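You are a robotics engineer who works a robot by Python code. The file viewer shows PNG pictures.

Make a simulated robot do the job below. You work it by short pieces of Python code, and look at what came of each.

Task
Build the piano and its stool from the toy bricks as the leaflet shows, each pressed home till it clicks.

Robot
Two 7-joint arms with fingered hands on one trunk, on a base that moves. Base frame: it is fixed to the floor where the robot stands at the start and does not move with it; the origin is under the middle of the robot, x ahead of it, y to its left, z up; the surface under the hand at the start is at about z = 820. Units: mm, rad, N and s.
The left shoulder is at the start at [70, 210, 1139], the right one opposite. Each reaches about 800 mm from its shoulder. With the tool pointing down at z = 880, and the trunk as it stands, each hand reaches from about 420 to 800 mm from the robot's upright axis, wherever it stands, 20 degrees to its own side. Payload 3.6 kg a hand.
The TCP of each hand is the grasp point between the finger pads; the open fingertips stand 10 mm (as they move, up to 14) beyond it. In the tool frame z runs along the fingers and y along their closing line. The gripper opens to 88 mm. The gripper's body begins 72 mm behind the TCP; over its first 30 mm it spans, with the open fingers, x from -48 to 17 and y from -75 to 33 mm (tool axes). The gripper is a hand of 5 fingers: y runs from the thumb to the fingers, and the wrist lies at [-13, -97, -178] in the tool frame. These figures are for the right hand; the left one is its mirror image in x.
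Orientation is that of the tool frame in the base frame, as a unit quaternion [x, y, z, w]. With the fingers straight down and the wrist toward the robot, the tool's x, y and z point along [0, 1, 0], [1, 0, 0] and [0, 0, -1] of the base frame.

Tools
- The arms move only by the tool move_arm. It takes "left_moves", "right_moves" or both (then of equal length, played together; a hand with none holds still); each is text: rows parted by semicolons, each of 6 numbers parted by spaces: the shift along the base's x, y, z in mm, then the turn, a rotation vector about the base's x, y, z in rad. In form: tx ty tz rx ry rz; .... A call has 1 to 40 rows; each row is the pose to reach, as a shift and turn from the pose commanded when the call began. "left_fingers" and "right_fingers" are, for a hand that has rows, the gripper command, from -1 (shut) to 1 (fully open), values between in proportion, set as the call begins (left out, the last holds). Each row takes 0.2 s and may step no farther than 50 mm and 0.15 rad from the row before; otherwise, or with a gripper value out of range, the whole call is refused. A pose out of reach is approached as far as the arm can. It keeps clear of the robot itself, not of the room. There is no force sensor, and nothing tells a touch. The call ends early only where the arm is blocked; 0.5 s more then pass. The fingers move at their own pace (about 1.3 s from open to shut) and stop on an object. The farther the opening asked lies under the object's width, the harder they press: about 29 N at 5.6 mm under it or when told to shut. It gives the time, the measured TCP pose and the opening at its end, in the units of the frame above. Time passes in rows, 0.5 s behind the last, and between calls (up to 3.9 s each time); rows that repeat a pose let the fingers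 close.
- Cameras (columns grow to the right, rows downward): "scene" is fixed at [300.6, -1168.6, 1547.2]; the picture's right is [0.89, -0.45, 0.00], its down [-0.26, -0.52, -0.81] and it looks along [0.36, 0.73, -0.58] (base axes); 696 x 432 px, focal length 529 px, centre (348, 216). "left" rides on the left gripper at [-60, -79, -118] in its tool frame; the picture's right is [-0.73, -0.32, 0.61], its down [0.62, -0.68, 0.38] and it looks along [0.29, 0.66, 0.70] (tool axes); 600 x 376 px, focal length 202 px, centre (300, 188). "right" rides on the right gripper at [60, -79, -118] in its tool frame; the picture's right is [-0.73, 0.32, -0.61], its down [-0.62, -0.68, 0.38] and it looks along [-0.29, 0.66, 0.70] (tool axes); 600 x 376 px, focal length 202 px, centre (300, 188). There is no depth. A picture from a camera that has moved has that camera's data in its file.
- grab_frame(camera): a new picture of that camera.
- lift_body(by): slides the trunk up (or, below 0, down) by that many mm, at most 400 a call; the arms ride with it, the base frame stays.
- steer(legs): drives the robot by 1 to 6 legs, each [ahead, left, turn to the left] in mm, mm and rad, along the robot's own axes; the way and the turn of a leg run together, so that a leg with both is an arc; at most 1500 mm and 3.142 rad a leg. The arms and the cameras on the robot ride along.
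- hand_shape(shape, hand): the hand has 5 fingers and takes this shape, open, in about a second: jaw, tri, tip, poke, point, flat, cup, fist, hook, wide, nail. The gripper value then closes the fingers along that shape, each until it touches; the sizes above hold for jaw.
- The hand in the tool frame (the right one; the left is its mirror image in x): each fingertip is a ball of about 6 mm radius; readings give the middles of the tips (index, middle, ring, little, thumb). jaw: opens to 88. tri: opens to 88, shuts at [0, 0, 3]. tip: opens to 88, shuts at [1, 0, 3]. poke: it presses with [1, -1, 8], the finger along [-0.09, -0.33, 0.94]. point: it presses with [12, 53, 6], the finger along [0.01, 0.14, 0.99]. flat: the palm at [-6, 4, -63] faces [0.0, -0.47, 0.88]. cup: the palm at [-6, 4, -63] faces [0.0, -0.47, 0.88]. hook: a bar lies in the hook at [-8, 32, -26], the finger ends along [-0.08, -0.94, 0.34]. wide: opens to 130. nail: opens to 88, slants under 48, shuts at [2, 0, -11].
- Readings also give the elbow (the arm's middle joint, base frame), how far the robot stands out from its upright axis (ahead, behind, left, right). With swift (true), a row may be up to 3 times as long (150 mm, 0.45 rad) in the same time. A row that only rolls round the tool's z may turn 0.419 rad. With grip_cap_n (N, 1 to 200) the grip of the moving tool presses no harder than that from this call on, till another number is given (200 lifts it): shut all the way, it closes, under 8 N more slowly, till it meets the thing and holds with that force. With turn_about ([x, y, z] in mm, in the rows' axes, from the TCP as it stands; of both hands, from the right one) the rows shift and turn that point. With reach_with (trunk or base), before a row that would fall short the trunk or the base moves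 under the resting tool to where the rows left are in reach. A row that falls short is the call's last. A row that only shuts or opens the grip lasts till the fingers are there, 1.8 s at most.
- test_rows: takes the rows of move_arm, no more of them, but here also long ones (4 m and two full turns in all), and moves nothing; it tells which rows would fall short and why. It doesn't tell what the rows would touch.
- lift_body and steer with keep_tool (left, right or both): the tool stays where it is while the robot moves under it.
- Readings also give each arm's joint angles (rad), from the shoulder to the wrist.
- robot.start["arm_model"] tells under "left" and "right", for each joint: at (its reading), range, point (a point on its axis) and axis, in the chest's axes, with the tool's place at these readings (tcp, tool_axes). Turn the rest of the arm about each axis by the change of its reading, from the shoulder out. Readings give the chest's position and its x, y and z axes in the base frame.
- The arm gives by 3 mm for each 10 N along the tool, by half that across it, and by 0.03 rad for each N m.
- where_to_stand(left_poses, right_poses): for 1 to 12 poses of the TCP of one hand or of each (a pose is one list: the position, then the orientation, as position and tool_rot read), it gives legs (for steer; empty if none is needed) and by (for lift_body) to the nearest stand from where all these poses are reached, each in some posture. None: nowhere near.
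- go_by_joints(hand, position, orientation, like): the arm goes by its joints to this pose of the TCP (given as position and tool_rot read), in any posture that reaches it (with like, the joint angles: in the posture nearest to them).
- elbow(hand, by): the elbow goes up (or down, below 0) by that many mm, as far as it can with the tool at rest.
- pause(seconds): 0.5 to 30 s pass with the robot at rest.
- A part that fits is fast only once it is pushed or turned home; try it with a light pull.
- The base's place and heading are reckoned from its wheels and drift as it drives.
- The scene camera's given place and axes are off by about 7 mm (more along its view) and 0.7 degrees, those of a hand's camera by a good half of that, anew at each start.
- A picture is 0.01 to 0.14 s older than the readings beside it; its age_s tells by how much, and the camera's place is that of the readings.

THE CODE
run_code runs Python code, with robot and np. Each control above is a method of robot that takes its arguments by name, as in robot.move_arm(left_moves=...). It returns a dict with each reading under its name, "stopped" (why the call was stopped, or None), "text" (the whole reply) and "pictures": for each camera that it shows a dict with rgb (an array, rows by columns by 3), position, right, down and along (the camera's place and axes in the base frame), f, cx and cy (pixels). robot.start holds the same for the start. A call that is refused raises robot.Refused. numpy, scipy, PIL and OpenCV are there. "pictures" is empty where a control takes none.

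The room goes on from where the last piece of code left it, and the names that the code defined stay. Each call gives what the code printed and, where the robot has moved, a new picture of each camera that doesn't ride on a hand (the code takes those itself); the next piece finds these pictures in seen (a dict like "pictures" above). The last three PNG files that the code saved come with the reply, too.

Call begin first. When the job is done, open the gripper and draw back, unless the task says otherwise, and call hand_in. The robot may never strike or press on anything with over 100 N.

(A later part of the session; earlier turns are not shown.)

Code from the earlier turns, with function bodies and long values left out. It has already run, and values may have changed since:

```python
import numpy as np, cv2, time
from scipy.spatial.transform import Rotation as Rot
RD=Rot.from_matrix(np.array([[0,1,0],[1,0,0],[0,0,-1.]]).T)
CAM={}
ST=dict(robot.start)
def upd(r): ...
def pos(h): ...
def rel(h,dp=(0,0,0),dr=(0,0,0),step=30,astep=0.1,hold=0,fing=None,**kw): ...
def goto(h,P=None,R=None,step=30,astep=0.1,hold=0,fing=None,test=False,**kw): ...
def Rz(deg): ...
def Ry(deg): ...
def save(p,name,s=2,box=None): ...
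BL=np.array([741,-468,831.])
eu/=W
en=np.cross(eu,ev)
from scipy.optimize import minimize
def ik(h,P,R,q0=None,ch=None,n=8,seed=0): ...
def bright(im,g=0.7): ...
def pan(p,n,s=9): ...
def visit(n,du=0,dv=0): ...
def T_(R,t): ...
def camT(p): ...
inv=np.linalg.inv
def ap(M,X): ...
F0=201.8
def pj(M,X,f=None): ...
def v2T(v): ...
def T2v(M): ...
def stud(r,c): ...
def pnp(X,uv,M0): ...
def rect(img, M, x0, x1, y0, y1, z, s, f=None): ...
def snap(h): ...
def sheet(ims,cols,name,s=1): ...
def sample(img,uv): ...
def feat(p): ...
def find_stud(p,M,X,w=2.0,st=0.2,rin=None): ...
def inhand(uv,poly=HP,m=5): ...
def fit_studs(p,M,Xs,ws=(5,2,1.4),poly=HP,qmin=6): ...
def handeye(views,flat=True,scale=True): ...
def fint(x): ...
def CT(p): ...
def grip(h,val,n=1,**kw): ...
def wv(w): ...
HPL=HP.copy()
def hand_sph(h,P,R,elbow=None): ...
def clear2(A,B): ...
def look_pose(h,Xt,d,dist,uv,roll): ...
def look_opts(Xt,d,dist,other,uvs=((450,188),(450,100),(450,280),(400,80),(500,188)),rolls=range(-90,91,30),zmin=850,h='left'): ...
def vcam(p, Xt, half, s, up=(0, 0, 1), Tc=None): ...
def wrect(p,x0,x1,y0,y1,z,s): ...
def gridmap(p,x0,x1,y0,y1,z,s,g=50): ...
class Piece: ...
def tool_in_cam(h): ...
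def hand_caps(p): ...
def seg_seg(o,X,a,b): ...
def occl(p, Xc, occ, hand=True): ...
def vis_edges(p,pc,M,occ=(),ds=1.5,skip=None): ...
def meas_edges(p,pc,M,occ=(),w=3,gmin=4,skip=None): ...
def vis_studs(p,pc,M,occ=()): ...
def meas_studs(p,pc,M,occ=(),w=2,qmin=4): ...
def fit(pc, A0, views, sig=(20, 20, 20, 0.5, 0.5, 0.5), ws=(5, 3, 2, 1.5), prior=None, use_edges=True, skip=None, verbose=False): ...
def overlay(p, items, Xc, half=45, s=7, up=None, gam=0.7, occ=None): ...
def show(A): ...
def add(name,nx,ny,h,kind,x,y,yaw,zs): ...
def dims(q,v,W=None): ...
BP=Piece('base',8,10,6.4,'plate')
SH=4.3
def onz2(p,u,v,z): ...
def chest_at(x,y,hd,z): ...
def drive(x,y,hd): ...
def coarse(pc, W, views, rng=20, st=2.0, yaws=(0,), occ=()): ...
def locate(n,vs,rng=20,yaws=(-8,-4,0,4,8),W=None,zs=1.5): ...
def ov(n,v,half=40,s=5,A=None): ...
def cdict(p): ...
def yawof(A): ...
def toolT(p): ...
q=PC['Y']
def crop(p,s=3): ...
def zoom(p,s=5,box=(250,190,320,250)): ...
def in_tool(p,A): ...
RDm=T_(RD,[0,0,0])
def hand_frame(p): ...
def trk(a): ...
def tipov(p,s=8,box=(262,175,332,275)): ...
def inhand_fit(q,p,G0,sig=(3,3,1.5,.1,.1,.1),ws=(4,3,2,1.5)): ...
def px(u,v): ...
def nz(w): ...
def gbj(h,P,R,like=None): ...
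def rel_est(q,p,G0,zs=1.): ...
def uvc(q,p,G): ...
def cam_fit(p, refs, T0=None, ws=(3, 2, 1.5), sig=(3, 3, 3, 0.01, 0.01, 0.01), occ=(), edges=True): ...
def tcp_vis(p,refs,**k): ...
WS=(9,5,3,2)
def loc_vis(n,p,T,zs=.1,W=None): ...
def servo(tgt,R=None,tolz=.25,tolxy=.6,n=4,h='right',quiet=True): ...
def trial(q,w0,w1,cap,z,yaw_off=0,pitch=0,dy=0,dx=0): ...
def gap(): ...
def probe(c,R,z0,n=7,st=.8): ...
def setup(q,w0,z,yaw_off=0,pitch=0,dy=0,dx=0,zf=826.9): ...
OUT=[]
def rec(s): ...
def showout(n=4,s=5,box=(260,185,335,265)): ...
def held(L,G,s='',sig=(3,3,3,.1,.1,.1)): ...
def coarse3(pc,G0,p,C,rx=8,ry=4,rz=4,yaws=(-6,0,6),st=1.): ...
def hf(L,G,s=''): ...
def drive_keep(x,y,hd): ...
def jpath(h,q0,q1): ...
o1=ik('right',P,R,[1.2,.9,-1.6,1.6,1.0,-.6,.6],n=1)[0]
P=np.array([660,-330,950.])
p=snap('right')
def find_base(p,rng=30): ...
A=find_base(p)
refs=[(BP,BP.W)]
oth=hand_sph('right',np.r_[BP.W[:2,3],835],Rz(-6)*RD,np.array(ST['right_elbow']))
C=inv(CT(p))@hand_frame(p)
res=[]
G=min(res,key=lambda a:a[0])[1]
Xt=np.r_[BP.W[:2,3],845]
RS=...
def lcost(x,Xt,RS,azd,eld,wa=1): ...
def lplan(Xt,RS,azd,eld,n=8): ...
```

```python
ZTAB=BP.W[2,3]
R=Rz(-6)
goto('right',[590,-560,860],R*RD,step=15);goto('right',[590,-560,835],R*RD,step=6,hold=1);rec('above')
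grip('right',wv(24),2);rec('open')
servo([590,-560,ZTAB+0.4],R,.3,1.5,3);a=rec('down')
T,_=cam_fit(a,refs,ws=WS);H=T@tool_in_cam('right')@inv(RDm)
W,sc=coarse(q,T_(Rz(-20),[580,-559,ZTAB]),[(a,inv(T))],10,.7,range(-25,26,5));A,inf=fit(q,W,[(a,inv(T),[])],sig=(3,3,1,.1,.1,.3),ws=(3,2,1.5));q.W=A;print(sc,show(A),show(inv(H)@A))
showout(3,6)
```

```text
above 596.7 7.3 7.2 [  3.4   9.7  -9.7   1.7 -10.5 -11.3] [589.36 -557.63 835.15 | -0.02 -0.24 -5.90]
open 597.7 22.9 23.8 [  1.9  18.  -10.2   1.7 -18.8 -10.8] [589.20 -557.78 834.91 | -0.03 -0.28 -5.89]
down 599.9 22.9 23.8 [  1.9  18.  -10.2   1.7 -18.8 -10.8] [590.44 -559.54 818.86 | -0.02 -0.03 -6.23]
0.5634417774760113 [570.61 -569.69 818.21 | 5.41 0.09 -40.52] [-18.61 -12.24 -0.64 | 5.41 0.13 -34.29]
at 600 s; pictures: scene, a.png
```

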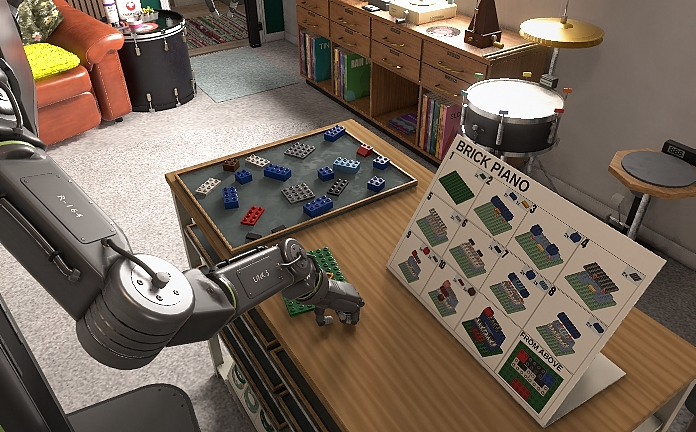

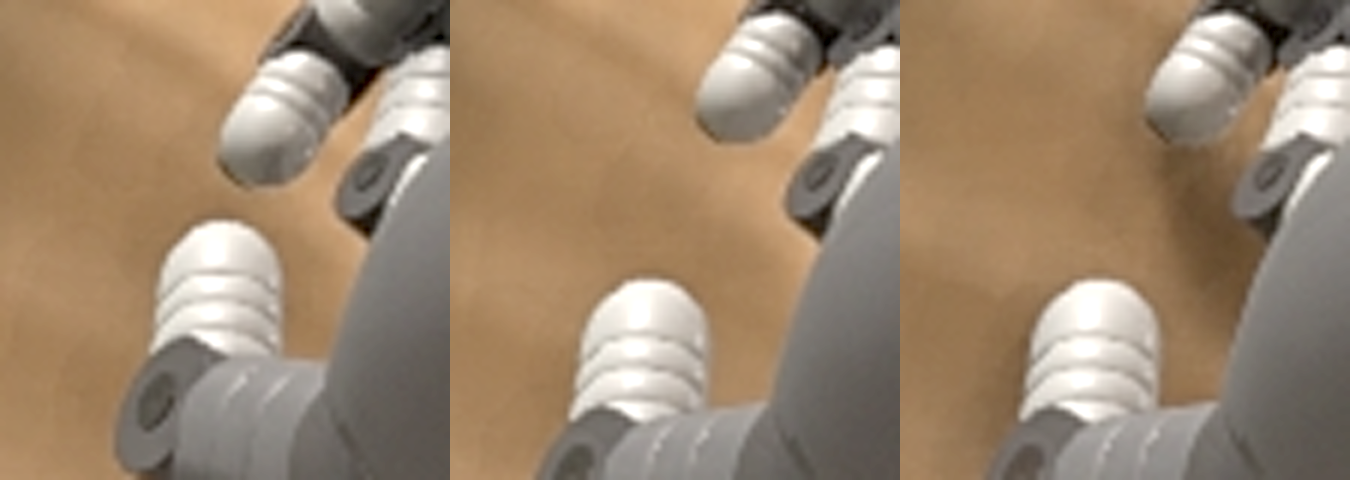

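```python
rel('right',[0,0,70],step=15);goto('right',[610,-540,900],R*RD,hold=1);p=snap('right');save(p,'a.png',2.3)
```

```text
at 602 s; pictures: scene, a.png
```

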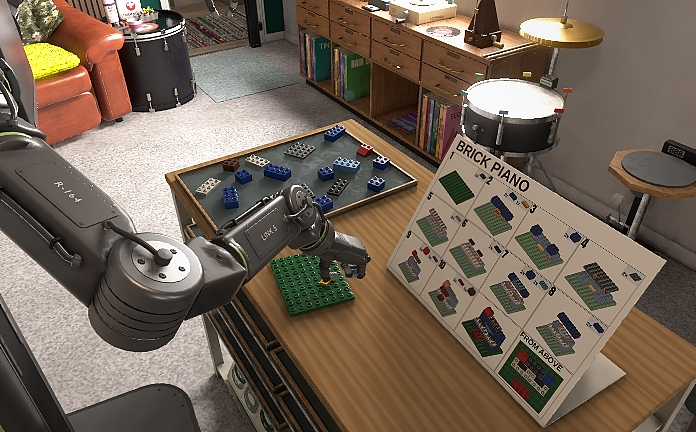

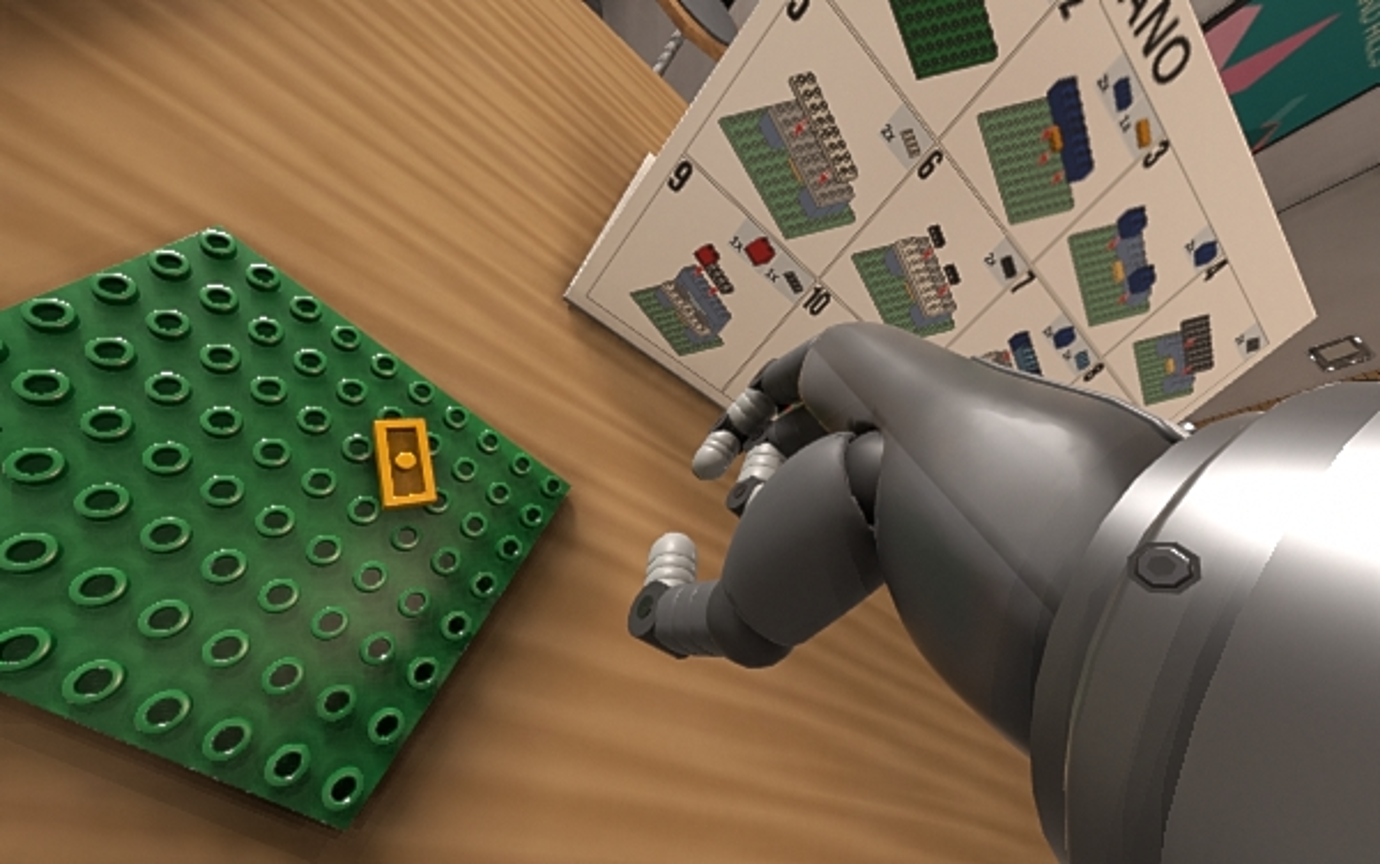

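```python
def bp_view(p,**k):
    T,inf=cam_fit(p,[(BP,BP.W)],ws=WS,**k);return inv(BP.W)@T,inf   # base<-cam
ZB=6.4  # top face of the baseplate in its own frame
Tb,inf=bp_view(p);print(inf)
def onb(Tb,u,v,z): d=Tb[:3,:3]@[(u-300)/F0,(v-188)/F0,1];return Tb[:3,3]+d*(z-Tb[2,3])/d[2]
cs=np.array([onb(Tb,u/2.3,v/2.3,ZB+SH+6.4) for u,v in((374,421),(424,419),(438,500),(386,505))]);print(cs)
d=cs[0]+cs[1]-cs[2]-cs[3];B0=T_(Rz(np.degrees(np.arctan2(d[1],d[0]))-90),np.r_[cs.mean(0)[:2],ZB+SH])
B,inf=fit(q,B0,[(p,inv(Tb),[])],sig=(3,3,.5,.05,.05,.3),ws=(2,1.5));print(show(B),inf);q.B=B
def topview(p,Tb,z,c=(0,0),half=(70,86),s=7): return bright(rect(p['rgb'],inv(Tb),c[0]-half[0],c[0]+half[0],c[1]-half[1],c[1]+half[1],z,s),.8)
save(topview(p,Tb,ZB+SH,B[:2,3],(40,50),9),'a.png',1)
```

```text
{'ns': 68, 'inl': 0.92}
[[ 32.282  -6.045  17.1  ]
 [ 43.719 -16.892  17.1  ]
 [ 21.703 -39.921  17.1  ]
 [ 10.88  -28.4    17.1  ]]
[27.81 -23.20 10.27 | 0.93 -7.30 -45.03] {'ne': 92, 'ns': 0, 'inl': 0.91, 'sd': array([0.09 , 0.226, 0.466, 1.139, 0.984, 0.293]), 'cost': np.float64(19.9881732152964)}
at 602 s; pictures: a.png
```

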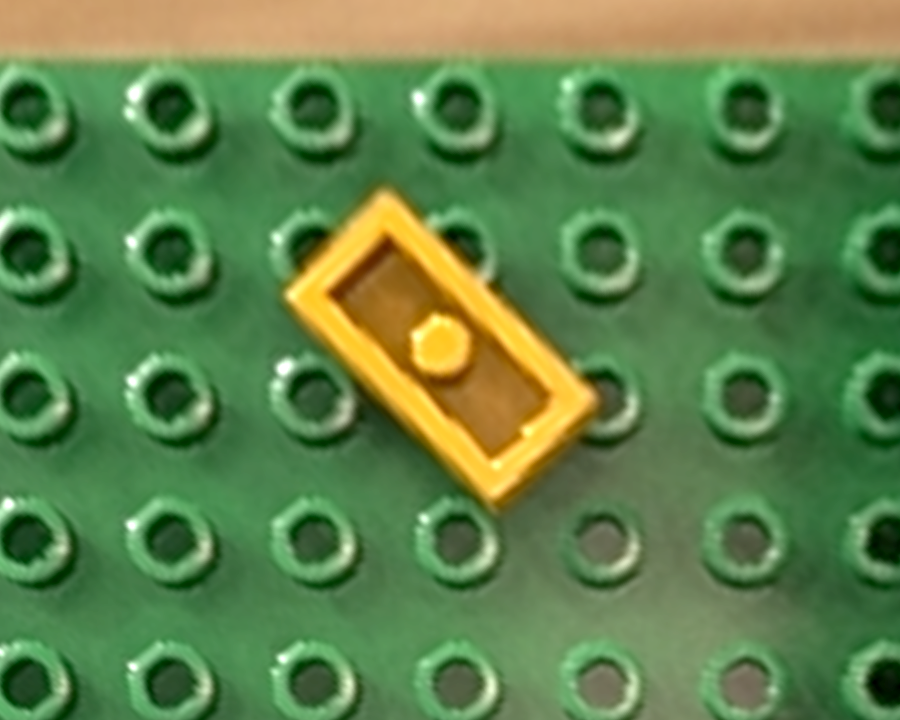

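```python
c=ap(BP.W,B[:3,3]);yb=yawof(BP.W)
for yw in(-51,129):
    print(yw,goto('right',np.r_[c[:2],850],Rz(yw)*RD,test=True)[:260]);print(ik('right',np.r_[c[:2],828],Rz(yw)*RD,ST['right_joint angles'],n=1)[0])
```

```text
-51 every row is in reach
right fingertips at the last pose, as now bent (base frame): [[622.0, -474.0, 860.0], [601.0, -464.0, 890.0], [589.0, -470.0, 896.0], [581.0, -475.0, 902.0], [599.0, -445.0, 861.0]]
(np.float64(0.0), np.float64(0.12), array([ 1.284,  0.445, -2.115,  1.463,  0.742, -1.29 ,  2.344]), array([ 426.706, -589.305, 1193.369]))
129 every row is in reach
right fingertips at the last pose, as now bent (base frame): [[596.0, -448.0, 860.0], [617.0, -458.0, 890.0], [629.0, -452.0, 896.0], [637.0, -447.0, 902.0], [619.0, -477.0, 861.0]]
(np.float64(0.6), np.float64(0.0), array([ 1.147,  0.255, -1.96 ,  0.385,  2.425, -1.414, -2.334]), array([ 427.578, -531.032, 1154.174]))
at 602 s; pictures: scene
```

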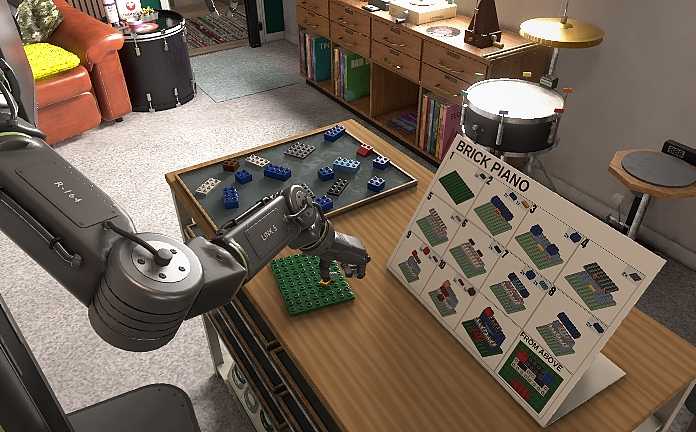

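```python
BUILT=[]   # pieces fixed on the baseplate, with .B poses
def hb(p,occ=(),ws=WS):
    T,inf=cam_fit(p,[(BP,BP.W)]+[(b,BP.W@b.B) for b in BUILT],ws=ws,occ=occ)
    p['Tb']=inv(BP.W)@T;p['Hb']=p['Tb']@tool_in_cam(p['hand'])@inv(RDm);p['inf']=inf;return p['Hb']
def relb(d,dr=(0,0,0),h='right',**k):
    Rw=BP.W[:3,:3];return rel(h,Rw@np.array(d,float),Rw@np.array(dr,float),**k)
def gotob(P,R,h='right',**k): return goto(h,ap(BP.W,P),Rot.from_matrix(BP.W[:3,:3])*R*RD,**k)
def servo_b(tgt,R=None,tolz=.25,tolxy=.4,n=4,step=3):
    for i in range(n+1):
        p=snap('right');H=hb(p);d=np.array(tgt)-H[:3,3]
        dr=np.zeros(3) if R is None else (R*Rot.from_matrix(H[:3,:3]).inv()).as_rotvec()
        if (abs(d[2])<tolz and np.hypot(d[0],d[1])<tolxy and np.linalg.norm(dr)<.008) or i==n:break
        relb(d,dr,step=step,hold=1)
    return p,H
def rec(s):
    a=snap('right');OUT.append(a);H=hb(a);print(s,ST['clock'],ST['right_grip_width'],gap(),a['tips'][[0,4]].ravel(),show(H),a['inf']['ns']);return a
Rb=Rz(-45);c=B[:2,3]-Rb.apply([0,2.2,0])[:2]
gotob(np.r_[c,45],Rb);gotob(np.r_[c,24],Rb,step=8,hold=1)
p,H=servo_b(np.r_[c,18],Rb,1,.6,2)
B,inf=fit(q,B,[(p,inv(p['Tb']),[])],sig=(2,2,.5,.05,.05,.3),ws=(2,1.5));print(show(B),p['inf'])
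c=B[:2,3]-Rb.apply([0,2.2,0])[:2]
p,H=servo_b(np.r_[c,10],Rb,.4,.5,3);relb([0,0,7.8-H[2,3]],hold=1);rec('down')
grip('right',wv(7),1,grip_cap_n=2);upd(robot.pause(seconds=.5));rec('closed')
relb([0,0,6],step=3);rec('lift');showout(3,6)
```

```text
[27.14 -23.56 10.23 | 1.33 -1.91 -43.82] {'ns': 47, 'inl': 0.88}
down 610.2 22.9 23.8 [  1.9  18.  -10.2   1.7 -18.8 -10.8] [24.53 -24.62 8.03 | 0.37 -0.01 -45.26] 45
closed 612.1 11.1 11.9 [  1.9  10.2  -9.8   2.2 -14.7 -10.7] [24.60 -24.57 7.79 | 0.40 0.09 -45.25] 46
lift 612.9 11.1 11.9 [  1.9  10.2  -9.8   2.2 -14.7 -10.7] [24.92 -24.94 13.67 | 0.41 0.01 -45.28] 44
at 613 s; pictures: scene, a.png
```

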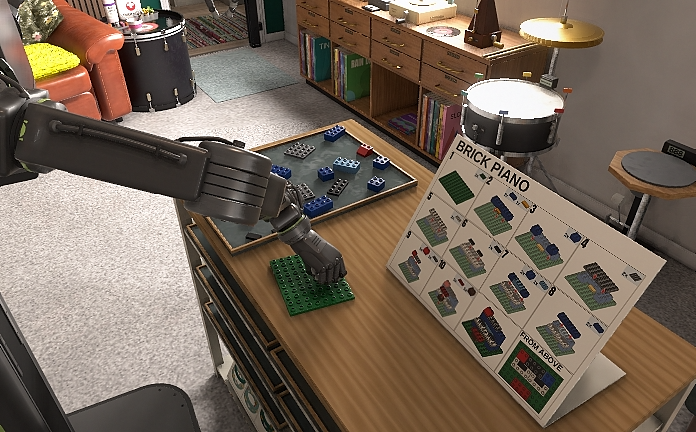

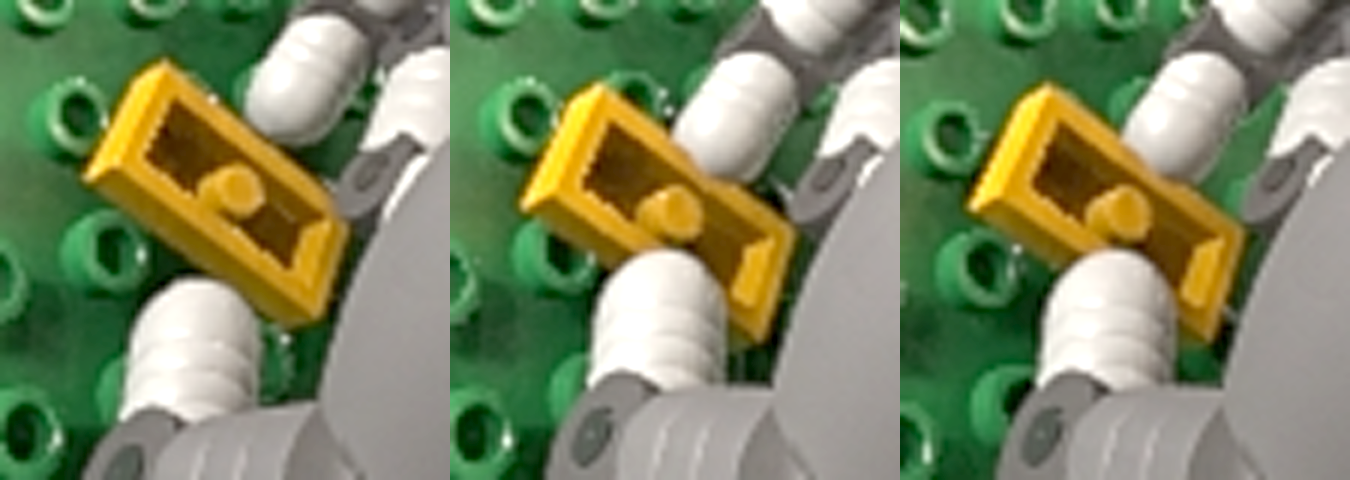

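```python
G=T_(Rz(3)*Ry(-8),[-2,2,2.5])
for i in range(3):
    p=snap('right');C=inv(CT(p))@hand_frame(p)
    if i==0:G,sc=coarse(q,G,[(p,C)],4,.5,(-6,-3,0,3,6))
    G,inf=fit(q,G,[(p,C,[])],sig=(3,3,1,.3,.3,.3),ws=(3,2,1.5));print(ST['clock'],ST['right_grip_width'],gap(),show(G),inf['inl']);OUT.append(p)
    if i<2:upd(robot.pause(seconds=2))
showout(3,6)
```

```text
612.9 11.1 11.9 [-2.64 3.03 2.38 | 1.87 -2.79 3.53] 1.0
614.9 11.1 11.9 [-2.59 3.04 2.36 | 1.99 -2.96 3.55] 1.0
616.9 11.1 11.9 [-2.54 3.02 2.29 | 2.01 -3.14 3.60] 1.0
at 617 s; pictures: scene, a.png
```

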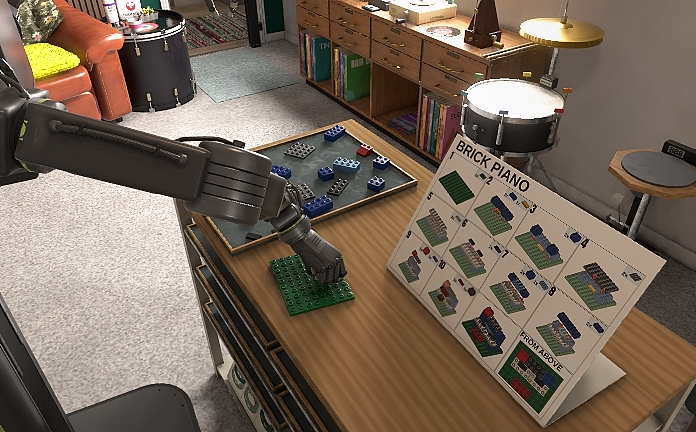

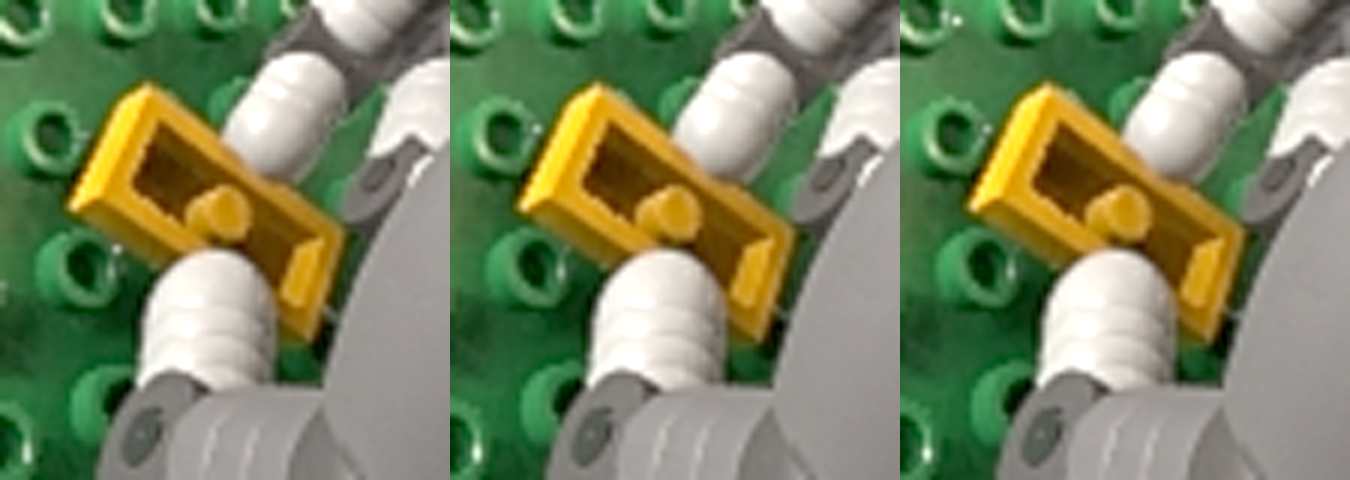

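```python
GY=G.copy()
def place_pose(Bt,G): 
    H=Bt@inv(G);return H[:3,3],Rot.from_matrix(H[:3,:3])
relb([0,0,10],step=4)
Bt=T_(Ry(16),[63.2,0,ZB+SH-0.1]);P,Rh=place_pose(Bt,GY);print(P,Rh.as_euler('xyz',degrees=True))
gotob(P+[0,0,14],Rh,step=8,astep=.05,hold=1);p=snap('right');H=hb(p);C=inv(p['Tb'])@H
G,inf=fit(q,GY,[(p,C,[])],sig=(3,3,1,.3,.3,.3),ws=(3,2,1.5));print(show(G),inf['inl'])
P,Rh=place_pose(Bt,G);servo_b(P+[0,0,3],Rh,.5,.5,3);servo_b(P,Rh,.3,.5,2);rec('at edge')
grip('right',wv(32),2,grip_cap_n=200);rec('open')
relb([0,0,18],step=5);rec('up');showout(3,6)
```

```text
[64.691 -3.26   7.775] [-3.289 18.972 -3.922]
[-3.96 3.80 2.08 | 1.10 10.59 1.00] 0.79
at edge 624.9 7.7 7.1 [  2.9   9.1 -11.3   2.1 -11.  -10.2] [67.03 -4.18 8.02 | -1.11 5.46 -0.86] 45
open 625.9 31.6 32.0 [  0.8  21.8 -11.4   1.7 -23.2 -11. ] [67.09 -4.22 8.05 | -1.13 5.39 -0.87] 43
up 627.2 31.8 32.0 [  0.8  21.8 -11.4   1.7 -23.2 -11. ] [67.43 -3.79 26.26 | -1.20 5.31 -0.90] 45
at 627 s; pictures: scene, a.png
```

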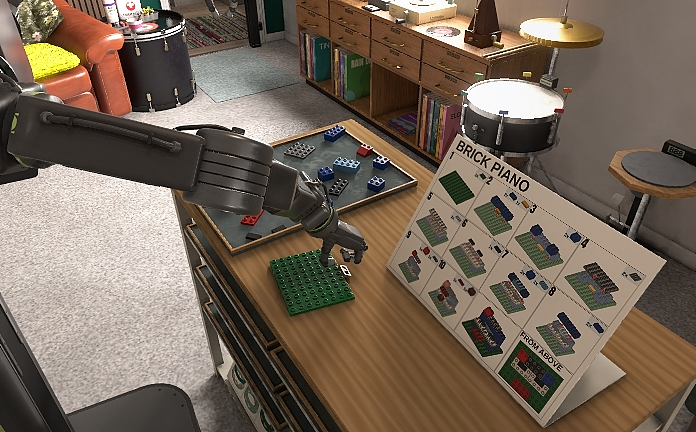

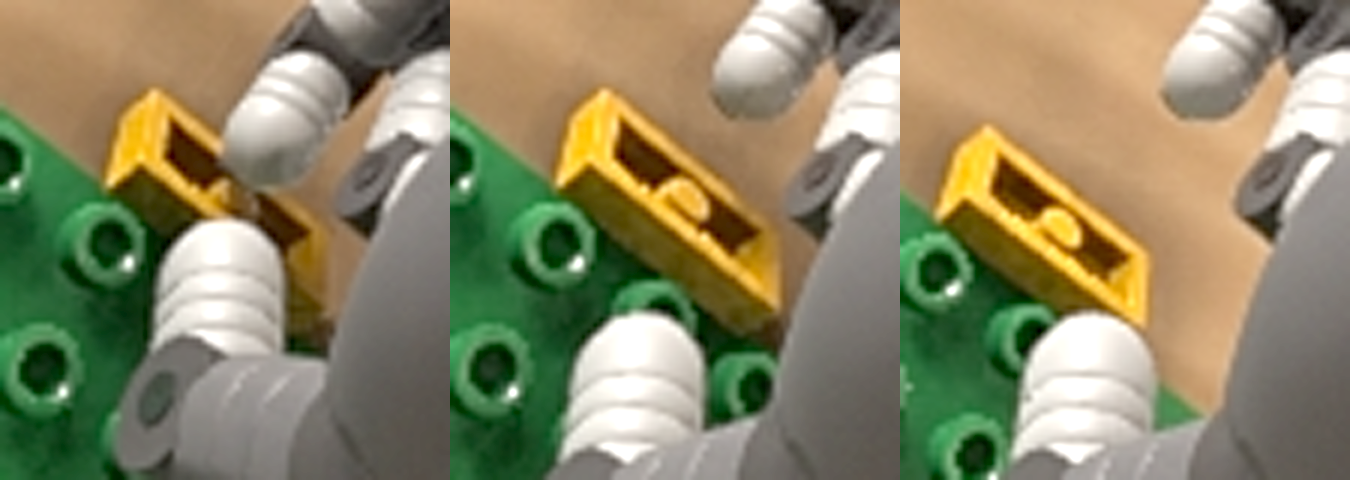

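```python
gotob([70,-25,40],Rz(0),step=10,hold=1);p=snap('right');H=hb(p);Cb=inv(p['Tb'])
def fitb(q,B0,ps,sig=(3,3,3,.3,.3,.3),rng=5,yaws=(-6,0,6),ws=(3,2,1.5),occ=None):
    occ=[(b,b.B) for b in BUILT if b is not q] if occ is None else occ
    if rng:B0,sc=coarse(q,B0,[(x,inv(x['Tb'])) for x in ps],rng,.7,yaws)
    return fit(q,B0,[(x,inv(x['Tb']),occ) for x in ps],sig=sig,ws=ws)
def ovb(p,items,c,half=30,s=8):
    Cb=inv(p['Tb']);return overlay(p,[(a,Cb@B,col) for a,B,col in items],ap(Cb,c),half,s,up=Cb[:3,2])
gotob([100,10,40],Rz(45),step=10,hold=1);p2=snap('right');hb(p2)
B,inf=fitb(q,T_(Ry(25),[70,0,3.4]),[p,p2]);print(show(B),inf);print(ap(B,q.V).round(1))
sheet([ovb(x,[(q,B,(255,0,255))],B[:3,3]) for x in(p,p2)],2,'a.png',1.3)
```

```text
[69.14 -5.36 3.68 | 0.53 28.47 0.28] {'ne': 179, 'ns': 0, 'inl': 0.97, 'sd': array([0.33 , 0.085, 0.226, 0.531, 0.382, 0.662]), 'cost': np.float64(16.197075853069517)}
[[ 62.2 -21.3   7.3]
 [ 76.1 -21.2  -0.2]
 [ 79.1 -21.3   5.4]
 [ 65.3 -21.3  12.9]
 [ 62.2  10.5   7.6]
 [ 76.1  10.6   0. ]
 [ 79.1  10.5   5.7]
 [ 65.2  10.5  13.2]]
at 631 s; pictures: scene, a.png
```

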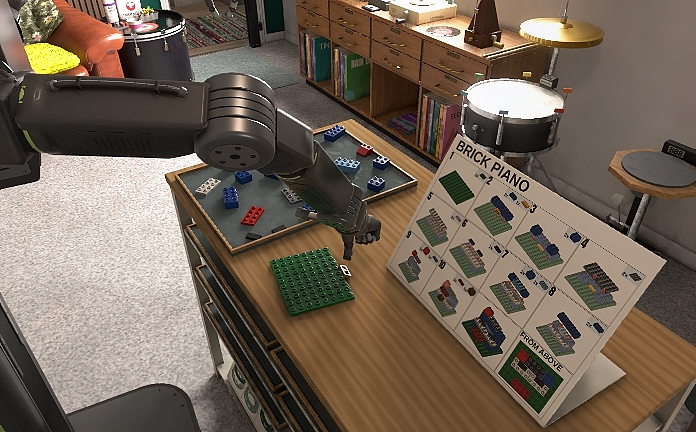

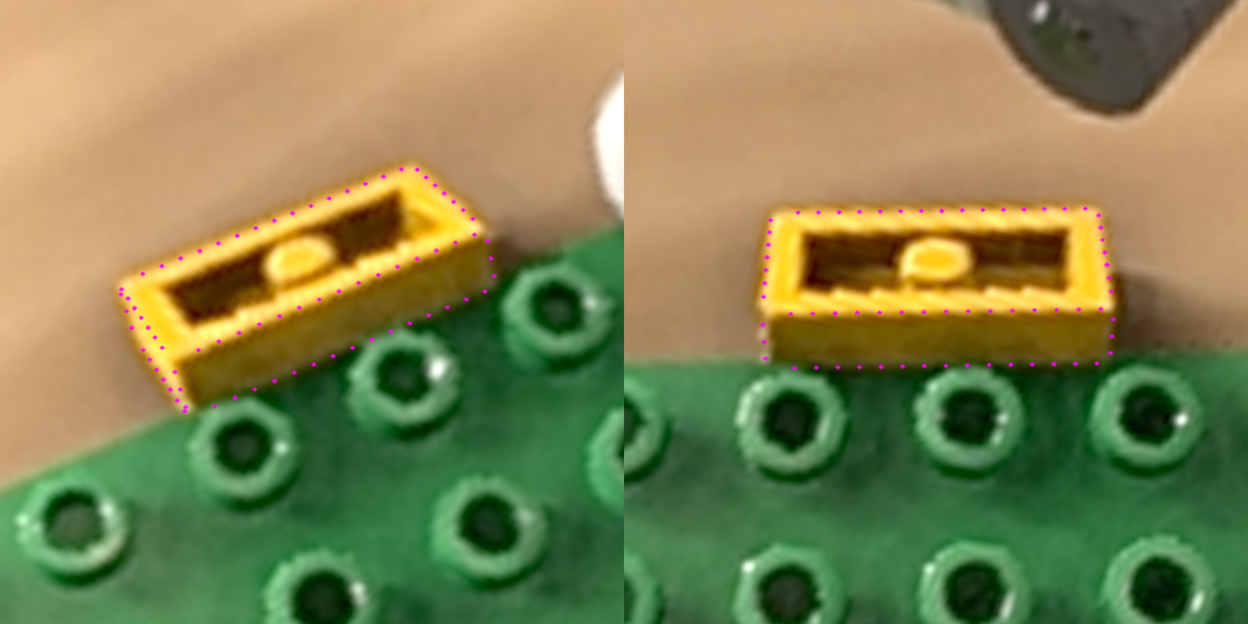

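```python
upd(robot.hand_shape(shape='poke',hand='right'));grip('right',-1,4)
gotob([89,-6.8,30],Rz(0),step=10);servo_b([88,-6.8,15],Rz(0),.5,.6,2);servo_b([88,-6.8,11.7],Rz(0),.3,.6,2)
for st in(5,3,3,3):
    relb([-st,0,0],step=3,hold=1);rec('push')
showout(4,5,(255,185,330,260))
```

```text
push 640.0 0.0 -9.5 [  2.2   0.9   1.7   6.3  -2.6 -34. ] [83.28 -6.27 11.51 | 0.01 0.02 0.26] 40
push 640.8 0.0 -9.5 [  2.2   0.9   1.7   6.3  -2.6 -34. ] [82.53 -6.20 11.83 | -0.02 0.02 0.35] 40
Traceback (most recent call last):
  File "code90", line 4, in hb
    T,inf=cam_fit(p,[(BP,BP.W)]+[(b,BP.W@b.B) for b in BUILT],ws=ws,occ=occ)
          ~~~~~~~^^^^^^^^^^^^^^^^^^^^^^^^^^^^^^^^^^^^^^^^^^^^^^^^^^^^^^^^^^^
  File "code58", line 21, in cam_fit
    o=least_squares(f,np.zeros(6),x_scale=[1,1,1,.01,.01,.01],max_nfev=30);rr=res(o.x);T=T@v2T(o.x)
  File "code58", line 20, in f
    r=res(v);return np.r_[np.sign(r)*k*np.sqrt(np.log1p((r/k)**2)),T2v(inv(T0)@T@v2T(v))/sig]
  File "code58", line 17, in res
    return np.concatenate(r)
           ~~~~~~~~~~~~~~^^^
ValueError: need at least one array to concatenate
at 642 s; pictures: scene
```

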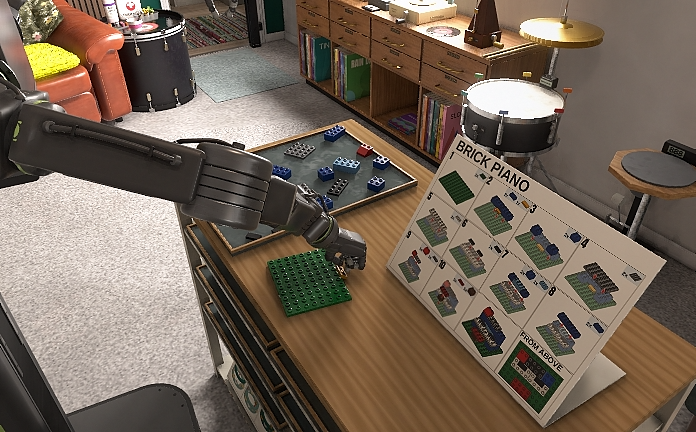

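```python
relb([4,0,0],step=4);relb([0,0,25],step=8);gotob([70,-40,45],Rz(0),step=10,hold=1)
p=snap('right');A=find_base(p,12);BP.W=T_(Rz(yawof(A)),np.r_[A[:2,3],BP.W[2,3]]);hb(p);OUT.append(p)
B,inf=fitb(q,T_(Ry(32),[67.5,-5.4,4]),[p]);print(show(B),inf);print(ap(B,q.V).round(1)[:4])
showout(4,5,(235,165,330,260))
```

```text
base [579.94 -437.50 819.32 | 0.02 0.12 -6.11] 0.8802365770264078 52 0.94
[66.50 -5.33 5.09 | -2.05 34.63 -1.78] {'ne': 96, 'ns': 0, 'inl': 0.95, 'sd': array([0.714, 0.095, 0.395, 0.575, 0.528, 0.78 ]), 'cost': np.float64(7.817512896361774)}
[[ 59.8 -21.   10. ]
 [ 72.8 -21.4   1.1]
 [ 76.5 -21.3   6.3]
 [ 63.5 -20.9  15.3]]
at 645 s; pictures: scene, a.png
```

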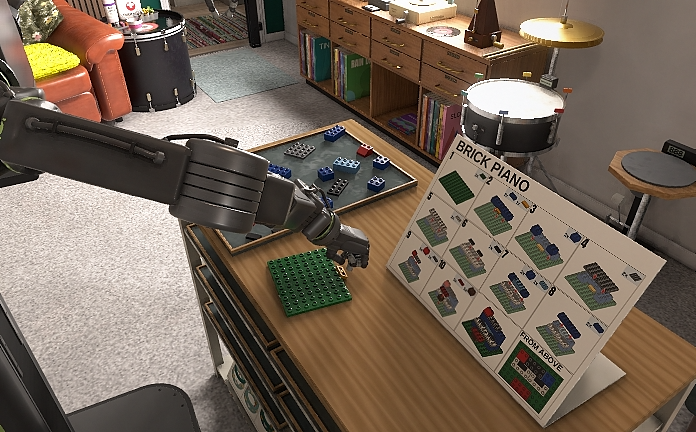

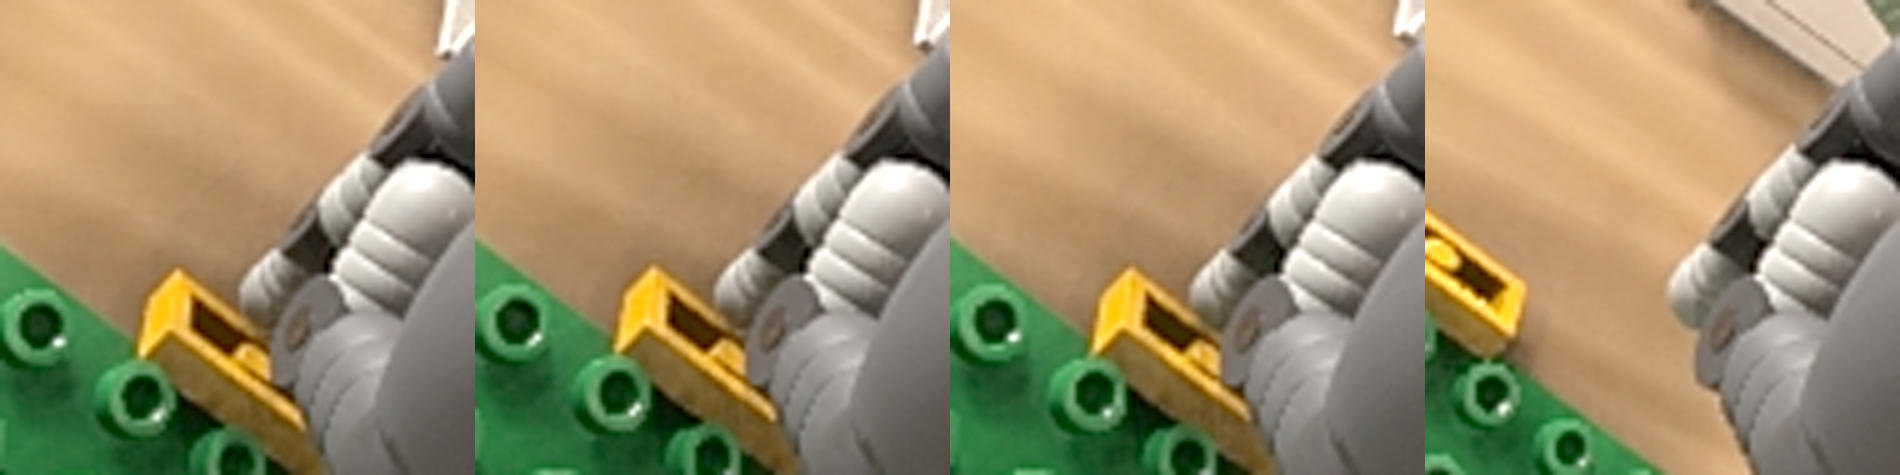

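```python
Rp=Ry(-22);ballh=np.array([.6,1.7,-3.7])
def atball(X,R): return np.array(X,float)-R.apply(ballh)
gotob(atball([54,-5.4,38],Rp),Rp,step=10);servo_b(atball([54,-5.4,22],Rp),Rp,.5,.6,2);servo_b(atball([54,-5.4,17.8],Rp),Rp,.3,.6,2);rec('start')
relb([9,0,1.2],step=3,hold=1);rec('push')
showout(2,7,(255,185,330,260))
```

```text
start 649.1 0.0 -9.7 [  1.5   0.7   2.8   6.3  -2.6 -34. ] [51.65 -7.01 20.80 | 0.07 -21.76 -0.15] 50
push 650.3 0.0 -9.7 [  1.5   0.7   2.8   6.3  -2.6 -34. ] [59.82 -6.03 21.41 | 0.25 -21.64 -0.22] 48
at 650 s; pictures: scene, a.png
```

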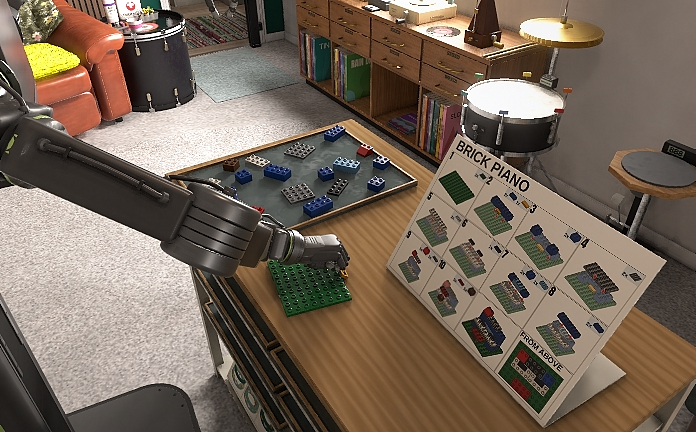

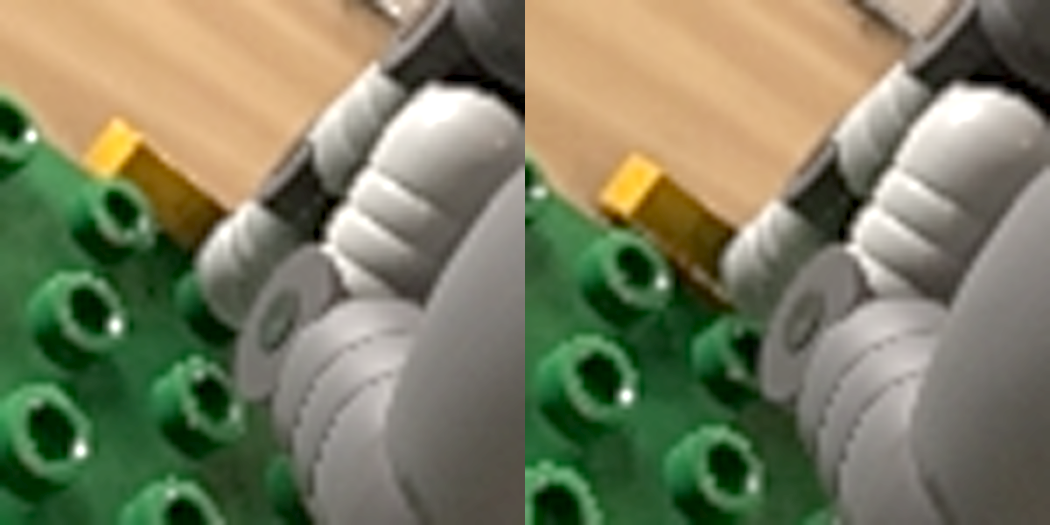

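```python
a=snap('right');hb(a)
for B0 in(T_(Ry(28),[70,-5.4,3.7]),T_(Ry(50),[68,-5.4,6])):
    B,inf=fitb(q,B0,[a],sig=(2,2,.7,.05,.4,.1),rng=3,yaws=(0,));print(show(B),inf['ne'],inf['inl'],inf['cost'])
    OUT.append(ovb(a,[(q,B,(255,0,255))],B[:3,3],25,10))
sheet(OUT,2,'a.png');OUT.clear()
```

```text
[68.46 -5.39 5.02 | 1.57 34.42 -0.59] 74 0.89 14.400705190563174
[67.72 -4.76 6.36 | -1.52 45.28 1.79] 77 0.68 32.44949713380202
at 650 s; pictures: a.png
```

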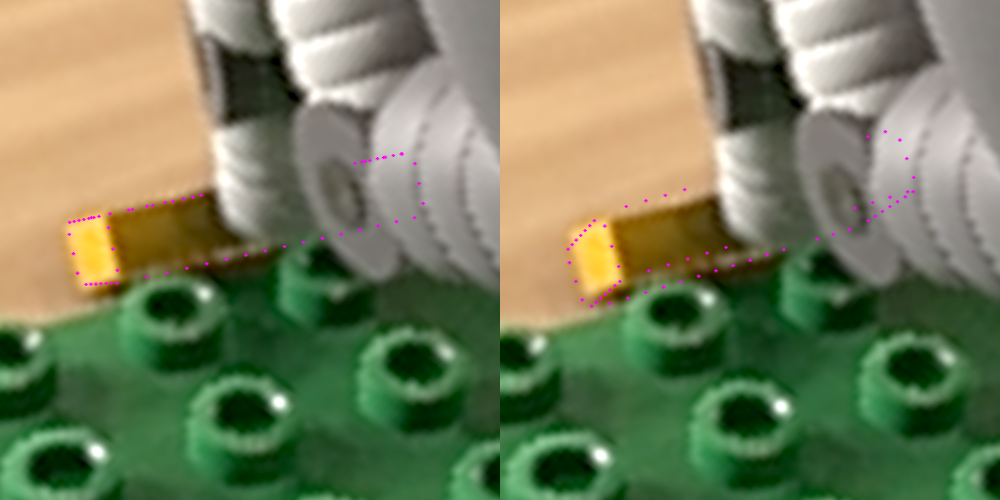

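```python
relb([2.5,0,-2],step=2,hold=1);rec('push')
relb([4,0,-1],step=2,hold=1);rec('push')
relb([5,0,0],step=2.5,hold=1);rec('push')
showout(3,6,(255,185,330,260))
```

```text
push 651.0 0.0 -9.7 [  1.5   0.7   2.8   6.3  -2.6 -34. ] [63.02 -7.01 21.12 | 0.27 -21.75 -0.19] 48
push 652.0 0.0 -9.7 [  1.5   0.7   2.8   6.3  -2.6 -34. ] [66.43 -6.32 19.55 | 0.29 -21.72 -0.20] 44
push 652.8 0.0 -9.7 [  1.5   0.7   2.8   6.3  -2.6 -34. ] [71.74 -6.93 18.84 | 0.25 -21.71 -0.17] 44
at 653 s; pictures: scene, a.png
```

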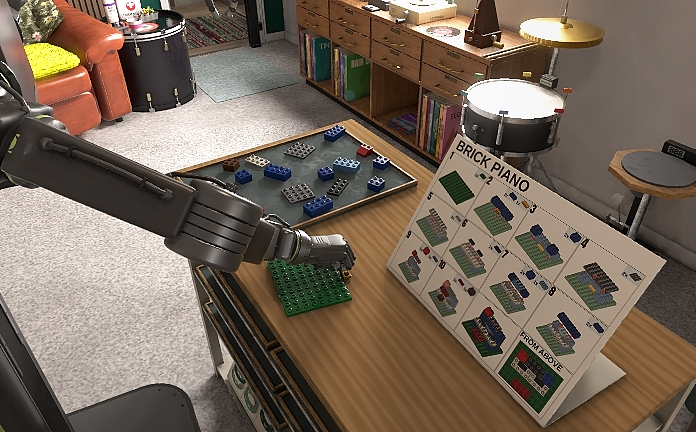

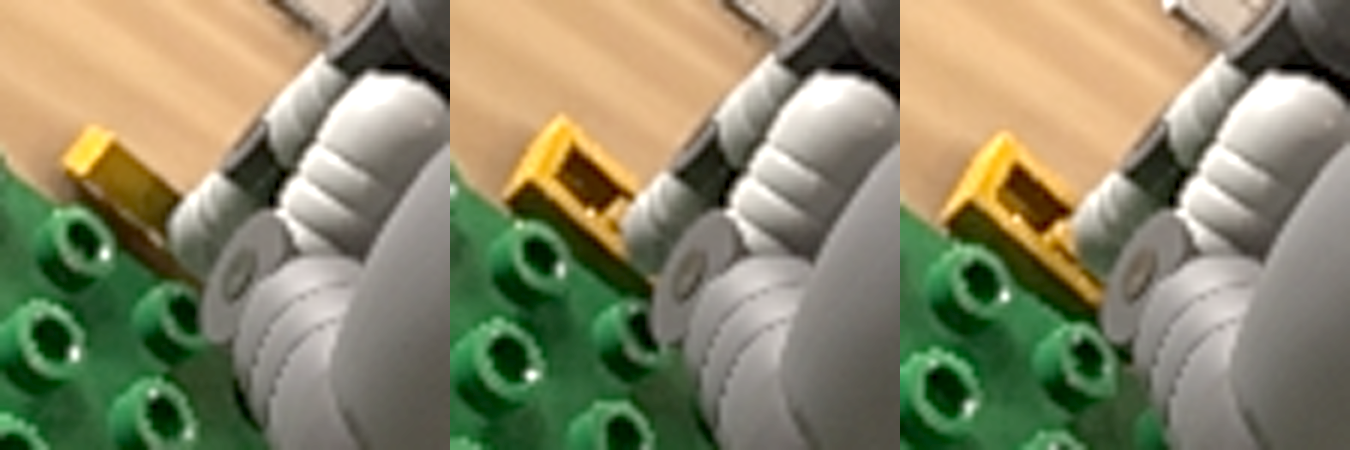

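```python
relb([0,0,20],step=8);gotob([75,-35,45],Rz(0),step=10,hold=1)
p=snap('right');hb(p);B,inf=fitb(q,T_(Rz(0),[75,-5.4,0]),[p],sig=(3,3,.2,.01,.01,.2),rng=6,yaws=range(-15,16,5));print(show(B),inf['inl'],p['inf'])
OUT.append(ovb(p,[(q,B,(255,0,255))],B[:3,3]));sheet(OUT,1,'a.png');OUT.clear()
```

```text
[78.23 -5.39 0.01 | 0.05 -0.03 -6.44] 0.95 {'ns': 50, 'inl': 0.93}
at 655 s; pictures: scene, a.png
```

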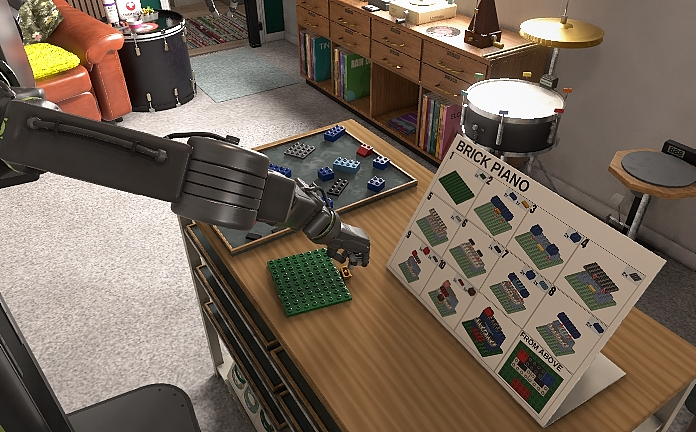

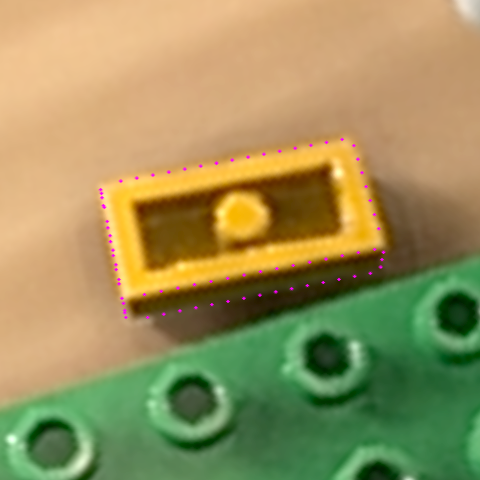

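```python
R0_=Rz(0);y=B[1,3]
gotob(atball([66,y,30],R0_),R0_,step=10);servo_b(atball([66,y,17],R0_),R0_,.5,.5,2);servo_b(atball([66.2,y,12.6],R0_),R0_,.3,.5,2);rec('start')
relb([3.5,0,-1.8],step=2);relb([3,0,-2.5],step=2,hold=1);rec('push')
relb([14,0,0],step=4,hold=1);rec('push');relb([8,0,0],step=4,hold=1);rec('push')
relb([-3,0,20],step=8);gotob([105,-20,35],Rz(0),step=10,hold=1)
p=snap('right');hb(p);B,inf=fitb(q,T_(Rz(0),[108,-5.4,0]),[p],sig=(3,3,.2,.01,.01,.2),rng=10,yaws=range(-45,46,5));print(show(B),inf['inl'],p['inf'])
OUT.append(p);showout(5,3.5,(245,175,330,270))
```

```text
start 659.7 0.0 -9.7 [  1.5   0.7   2.8   6.3  -2.6 -34. ] [65.51 -7.34 16.63 | -0.18 0.22 -0.11] 48
push 661.2 0.0 -9.7 [  1.5   0.7   2.8   6.3  -2.6 -34. ] [72.03 -7.35 12.35 | -0.14 0.29 -0.05] 45
push 662.4 0.0 -9.7 [  1.5   0.7   2.8   6.3  -2.6 -34. ] [85.32 -7.02 12.03 | -0.20 0.22 -0.08] 39
push 663.2 0.0 -9.7 [  1.5   0.7   2.8   6.3  -2.6 -34. ] [93.77 -6.80 11.57 | -0.19 0.36 -0.05] 34
[106.88 -8.08 0.01 | -0.37 -0.02 -12.44] 0.98 {'ns': 30, 'inl': 0.93}
at 665 s; pictures: scene, a.png
```

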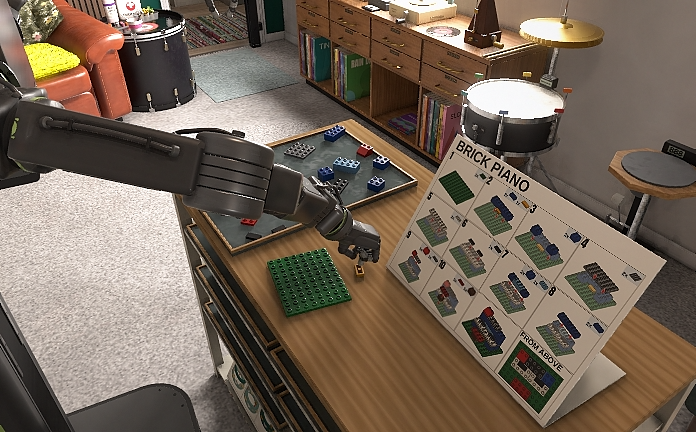

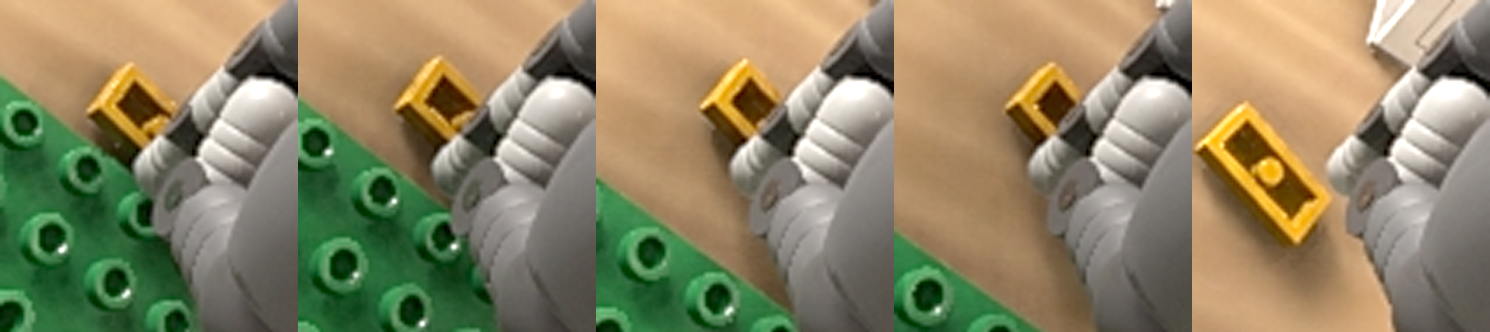

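```python
upd(robot.hand_shape(shape='nail',hand='right'));grip('right',wv(21),6,grip_cap_n=200)
Rb=Rz(yawof(B));c=B[:2,3]+Rb.apply([1,-2.2,0])[:2]
p,H=servo_b(np.r_[c,11],Rb,1,.6,2,step=8)
B,inf=fitb(q,B,[p],sig=(2,2,.2,.01,.01,.2),rng=0);print(show(B));c=B[:2,3]+Rb.apply([.8,-2.2,0])[:2]
p,H=servo_b(np.r_[c,0],Rb,.4,.5,3);relb([0,0,-2.7-H[2,3]],hold=1);rec('down')
grip('right',wv(6),1,grip_cap_n=2);upd(robot.pause(seconds=.5));rec('closed')
relb([0,0,5],step=3);rec('lift');showout(3,6)
```

```text
[106.78 -8.53 -0.04 | 0.33 0.08 -12.62]
down 674.3 21.9 22.2 [  2.7  16.9 -10.2   1.2 -18.3 -11.8] [108.18 -10.74 -2.36 | -0.20 -0.09 -12.36] 20
closed 676.1 11.7 12.6 [  2.2  11.4 -10.2   1.4 -14.2 -12.3] [108.17 -10.85 -2.12 | -0.22 0.06 -12.37] 20
lift 677.0 10.2 11.3 [  1.1  10.6 -10.2   1.  -13.7 -10.4] [107.73 -10.47 2.66 | -0.14 -0.28 -12.35] 20
at 677 s; pictures: scene, a.png
```

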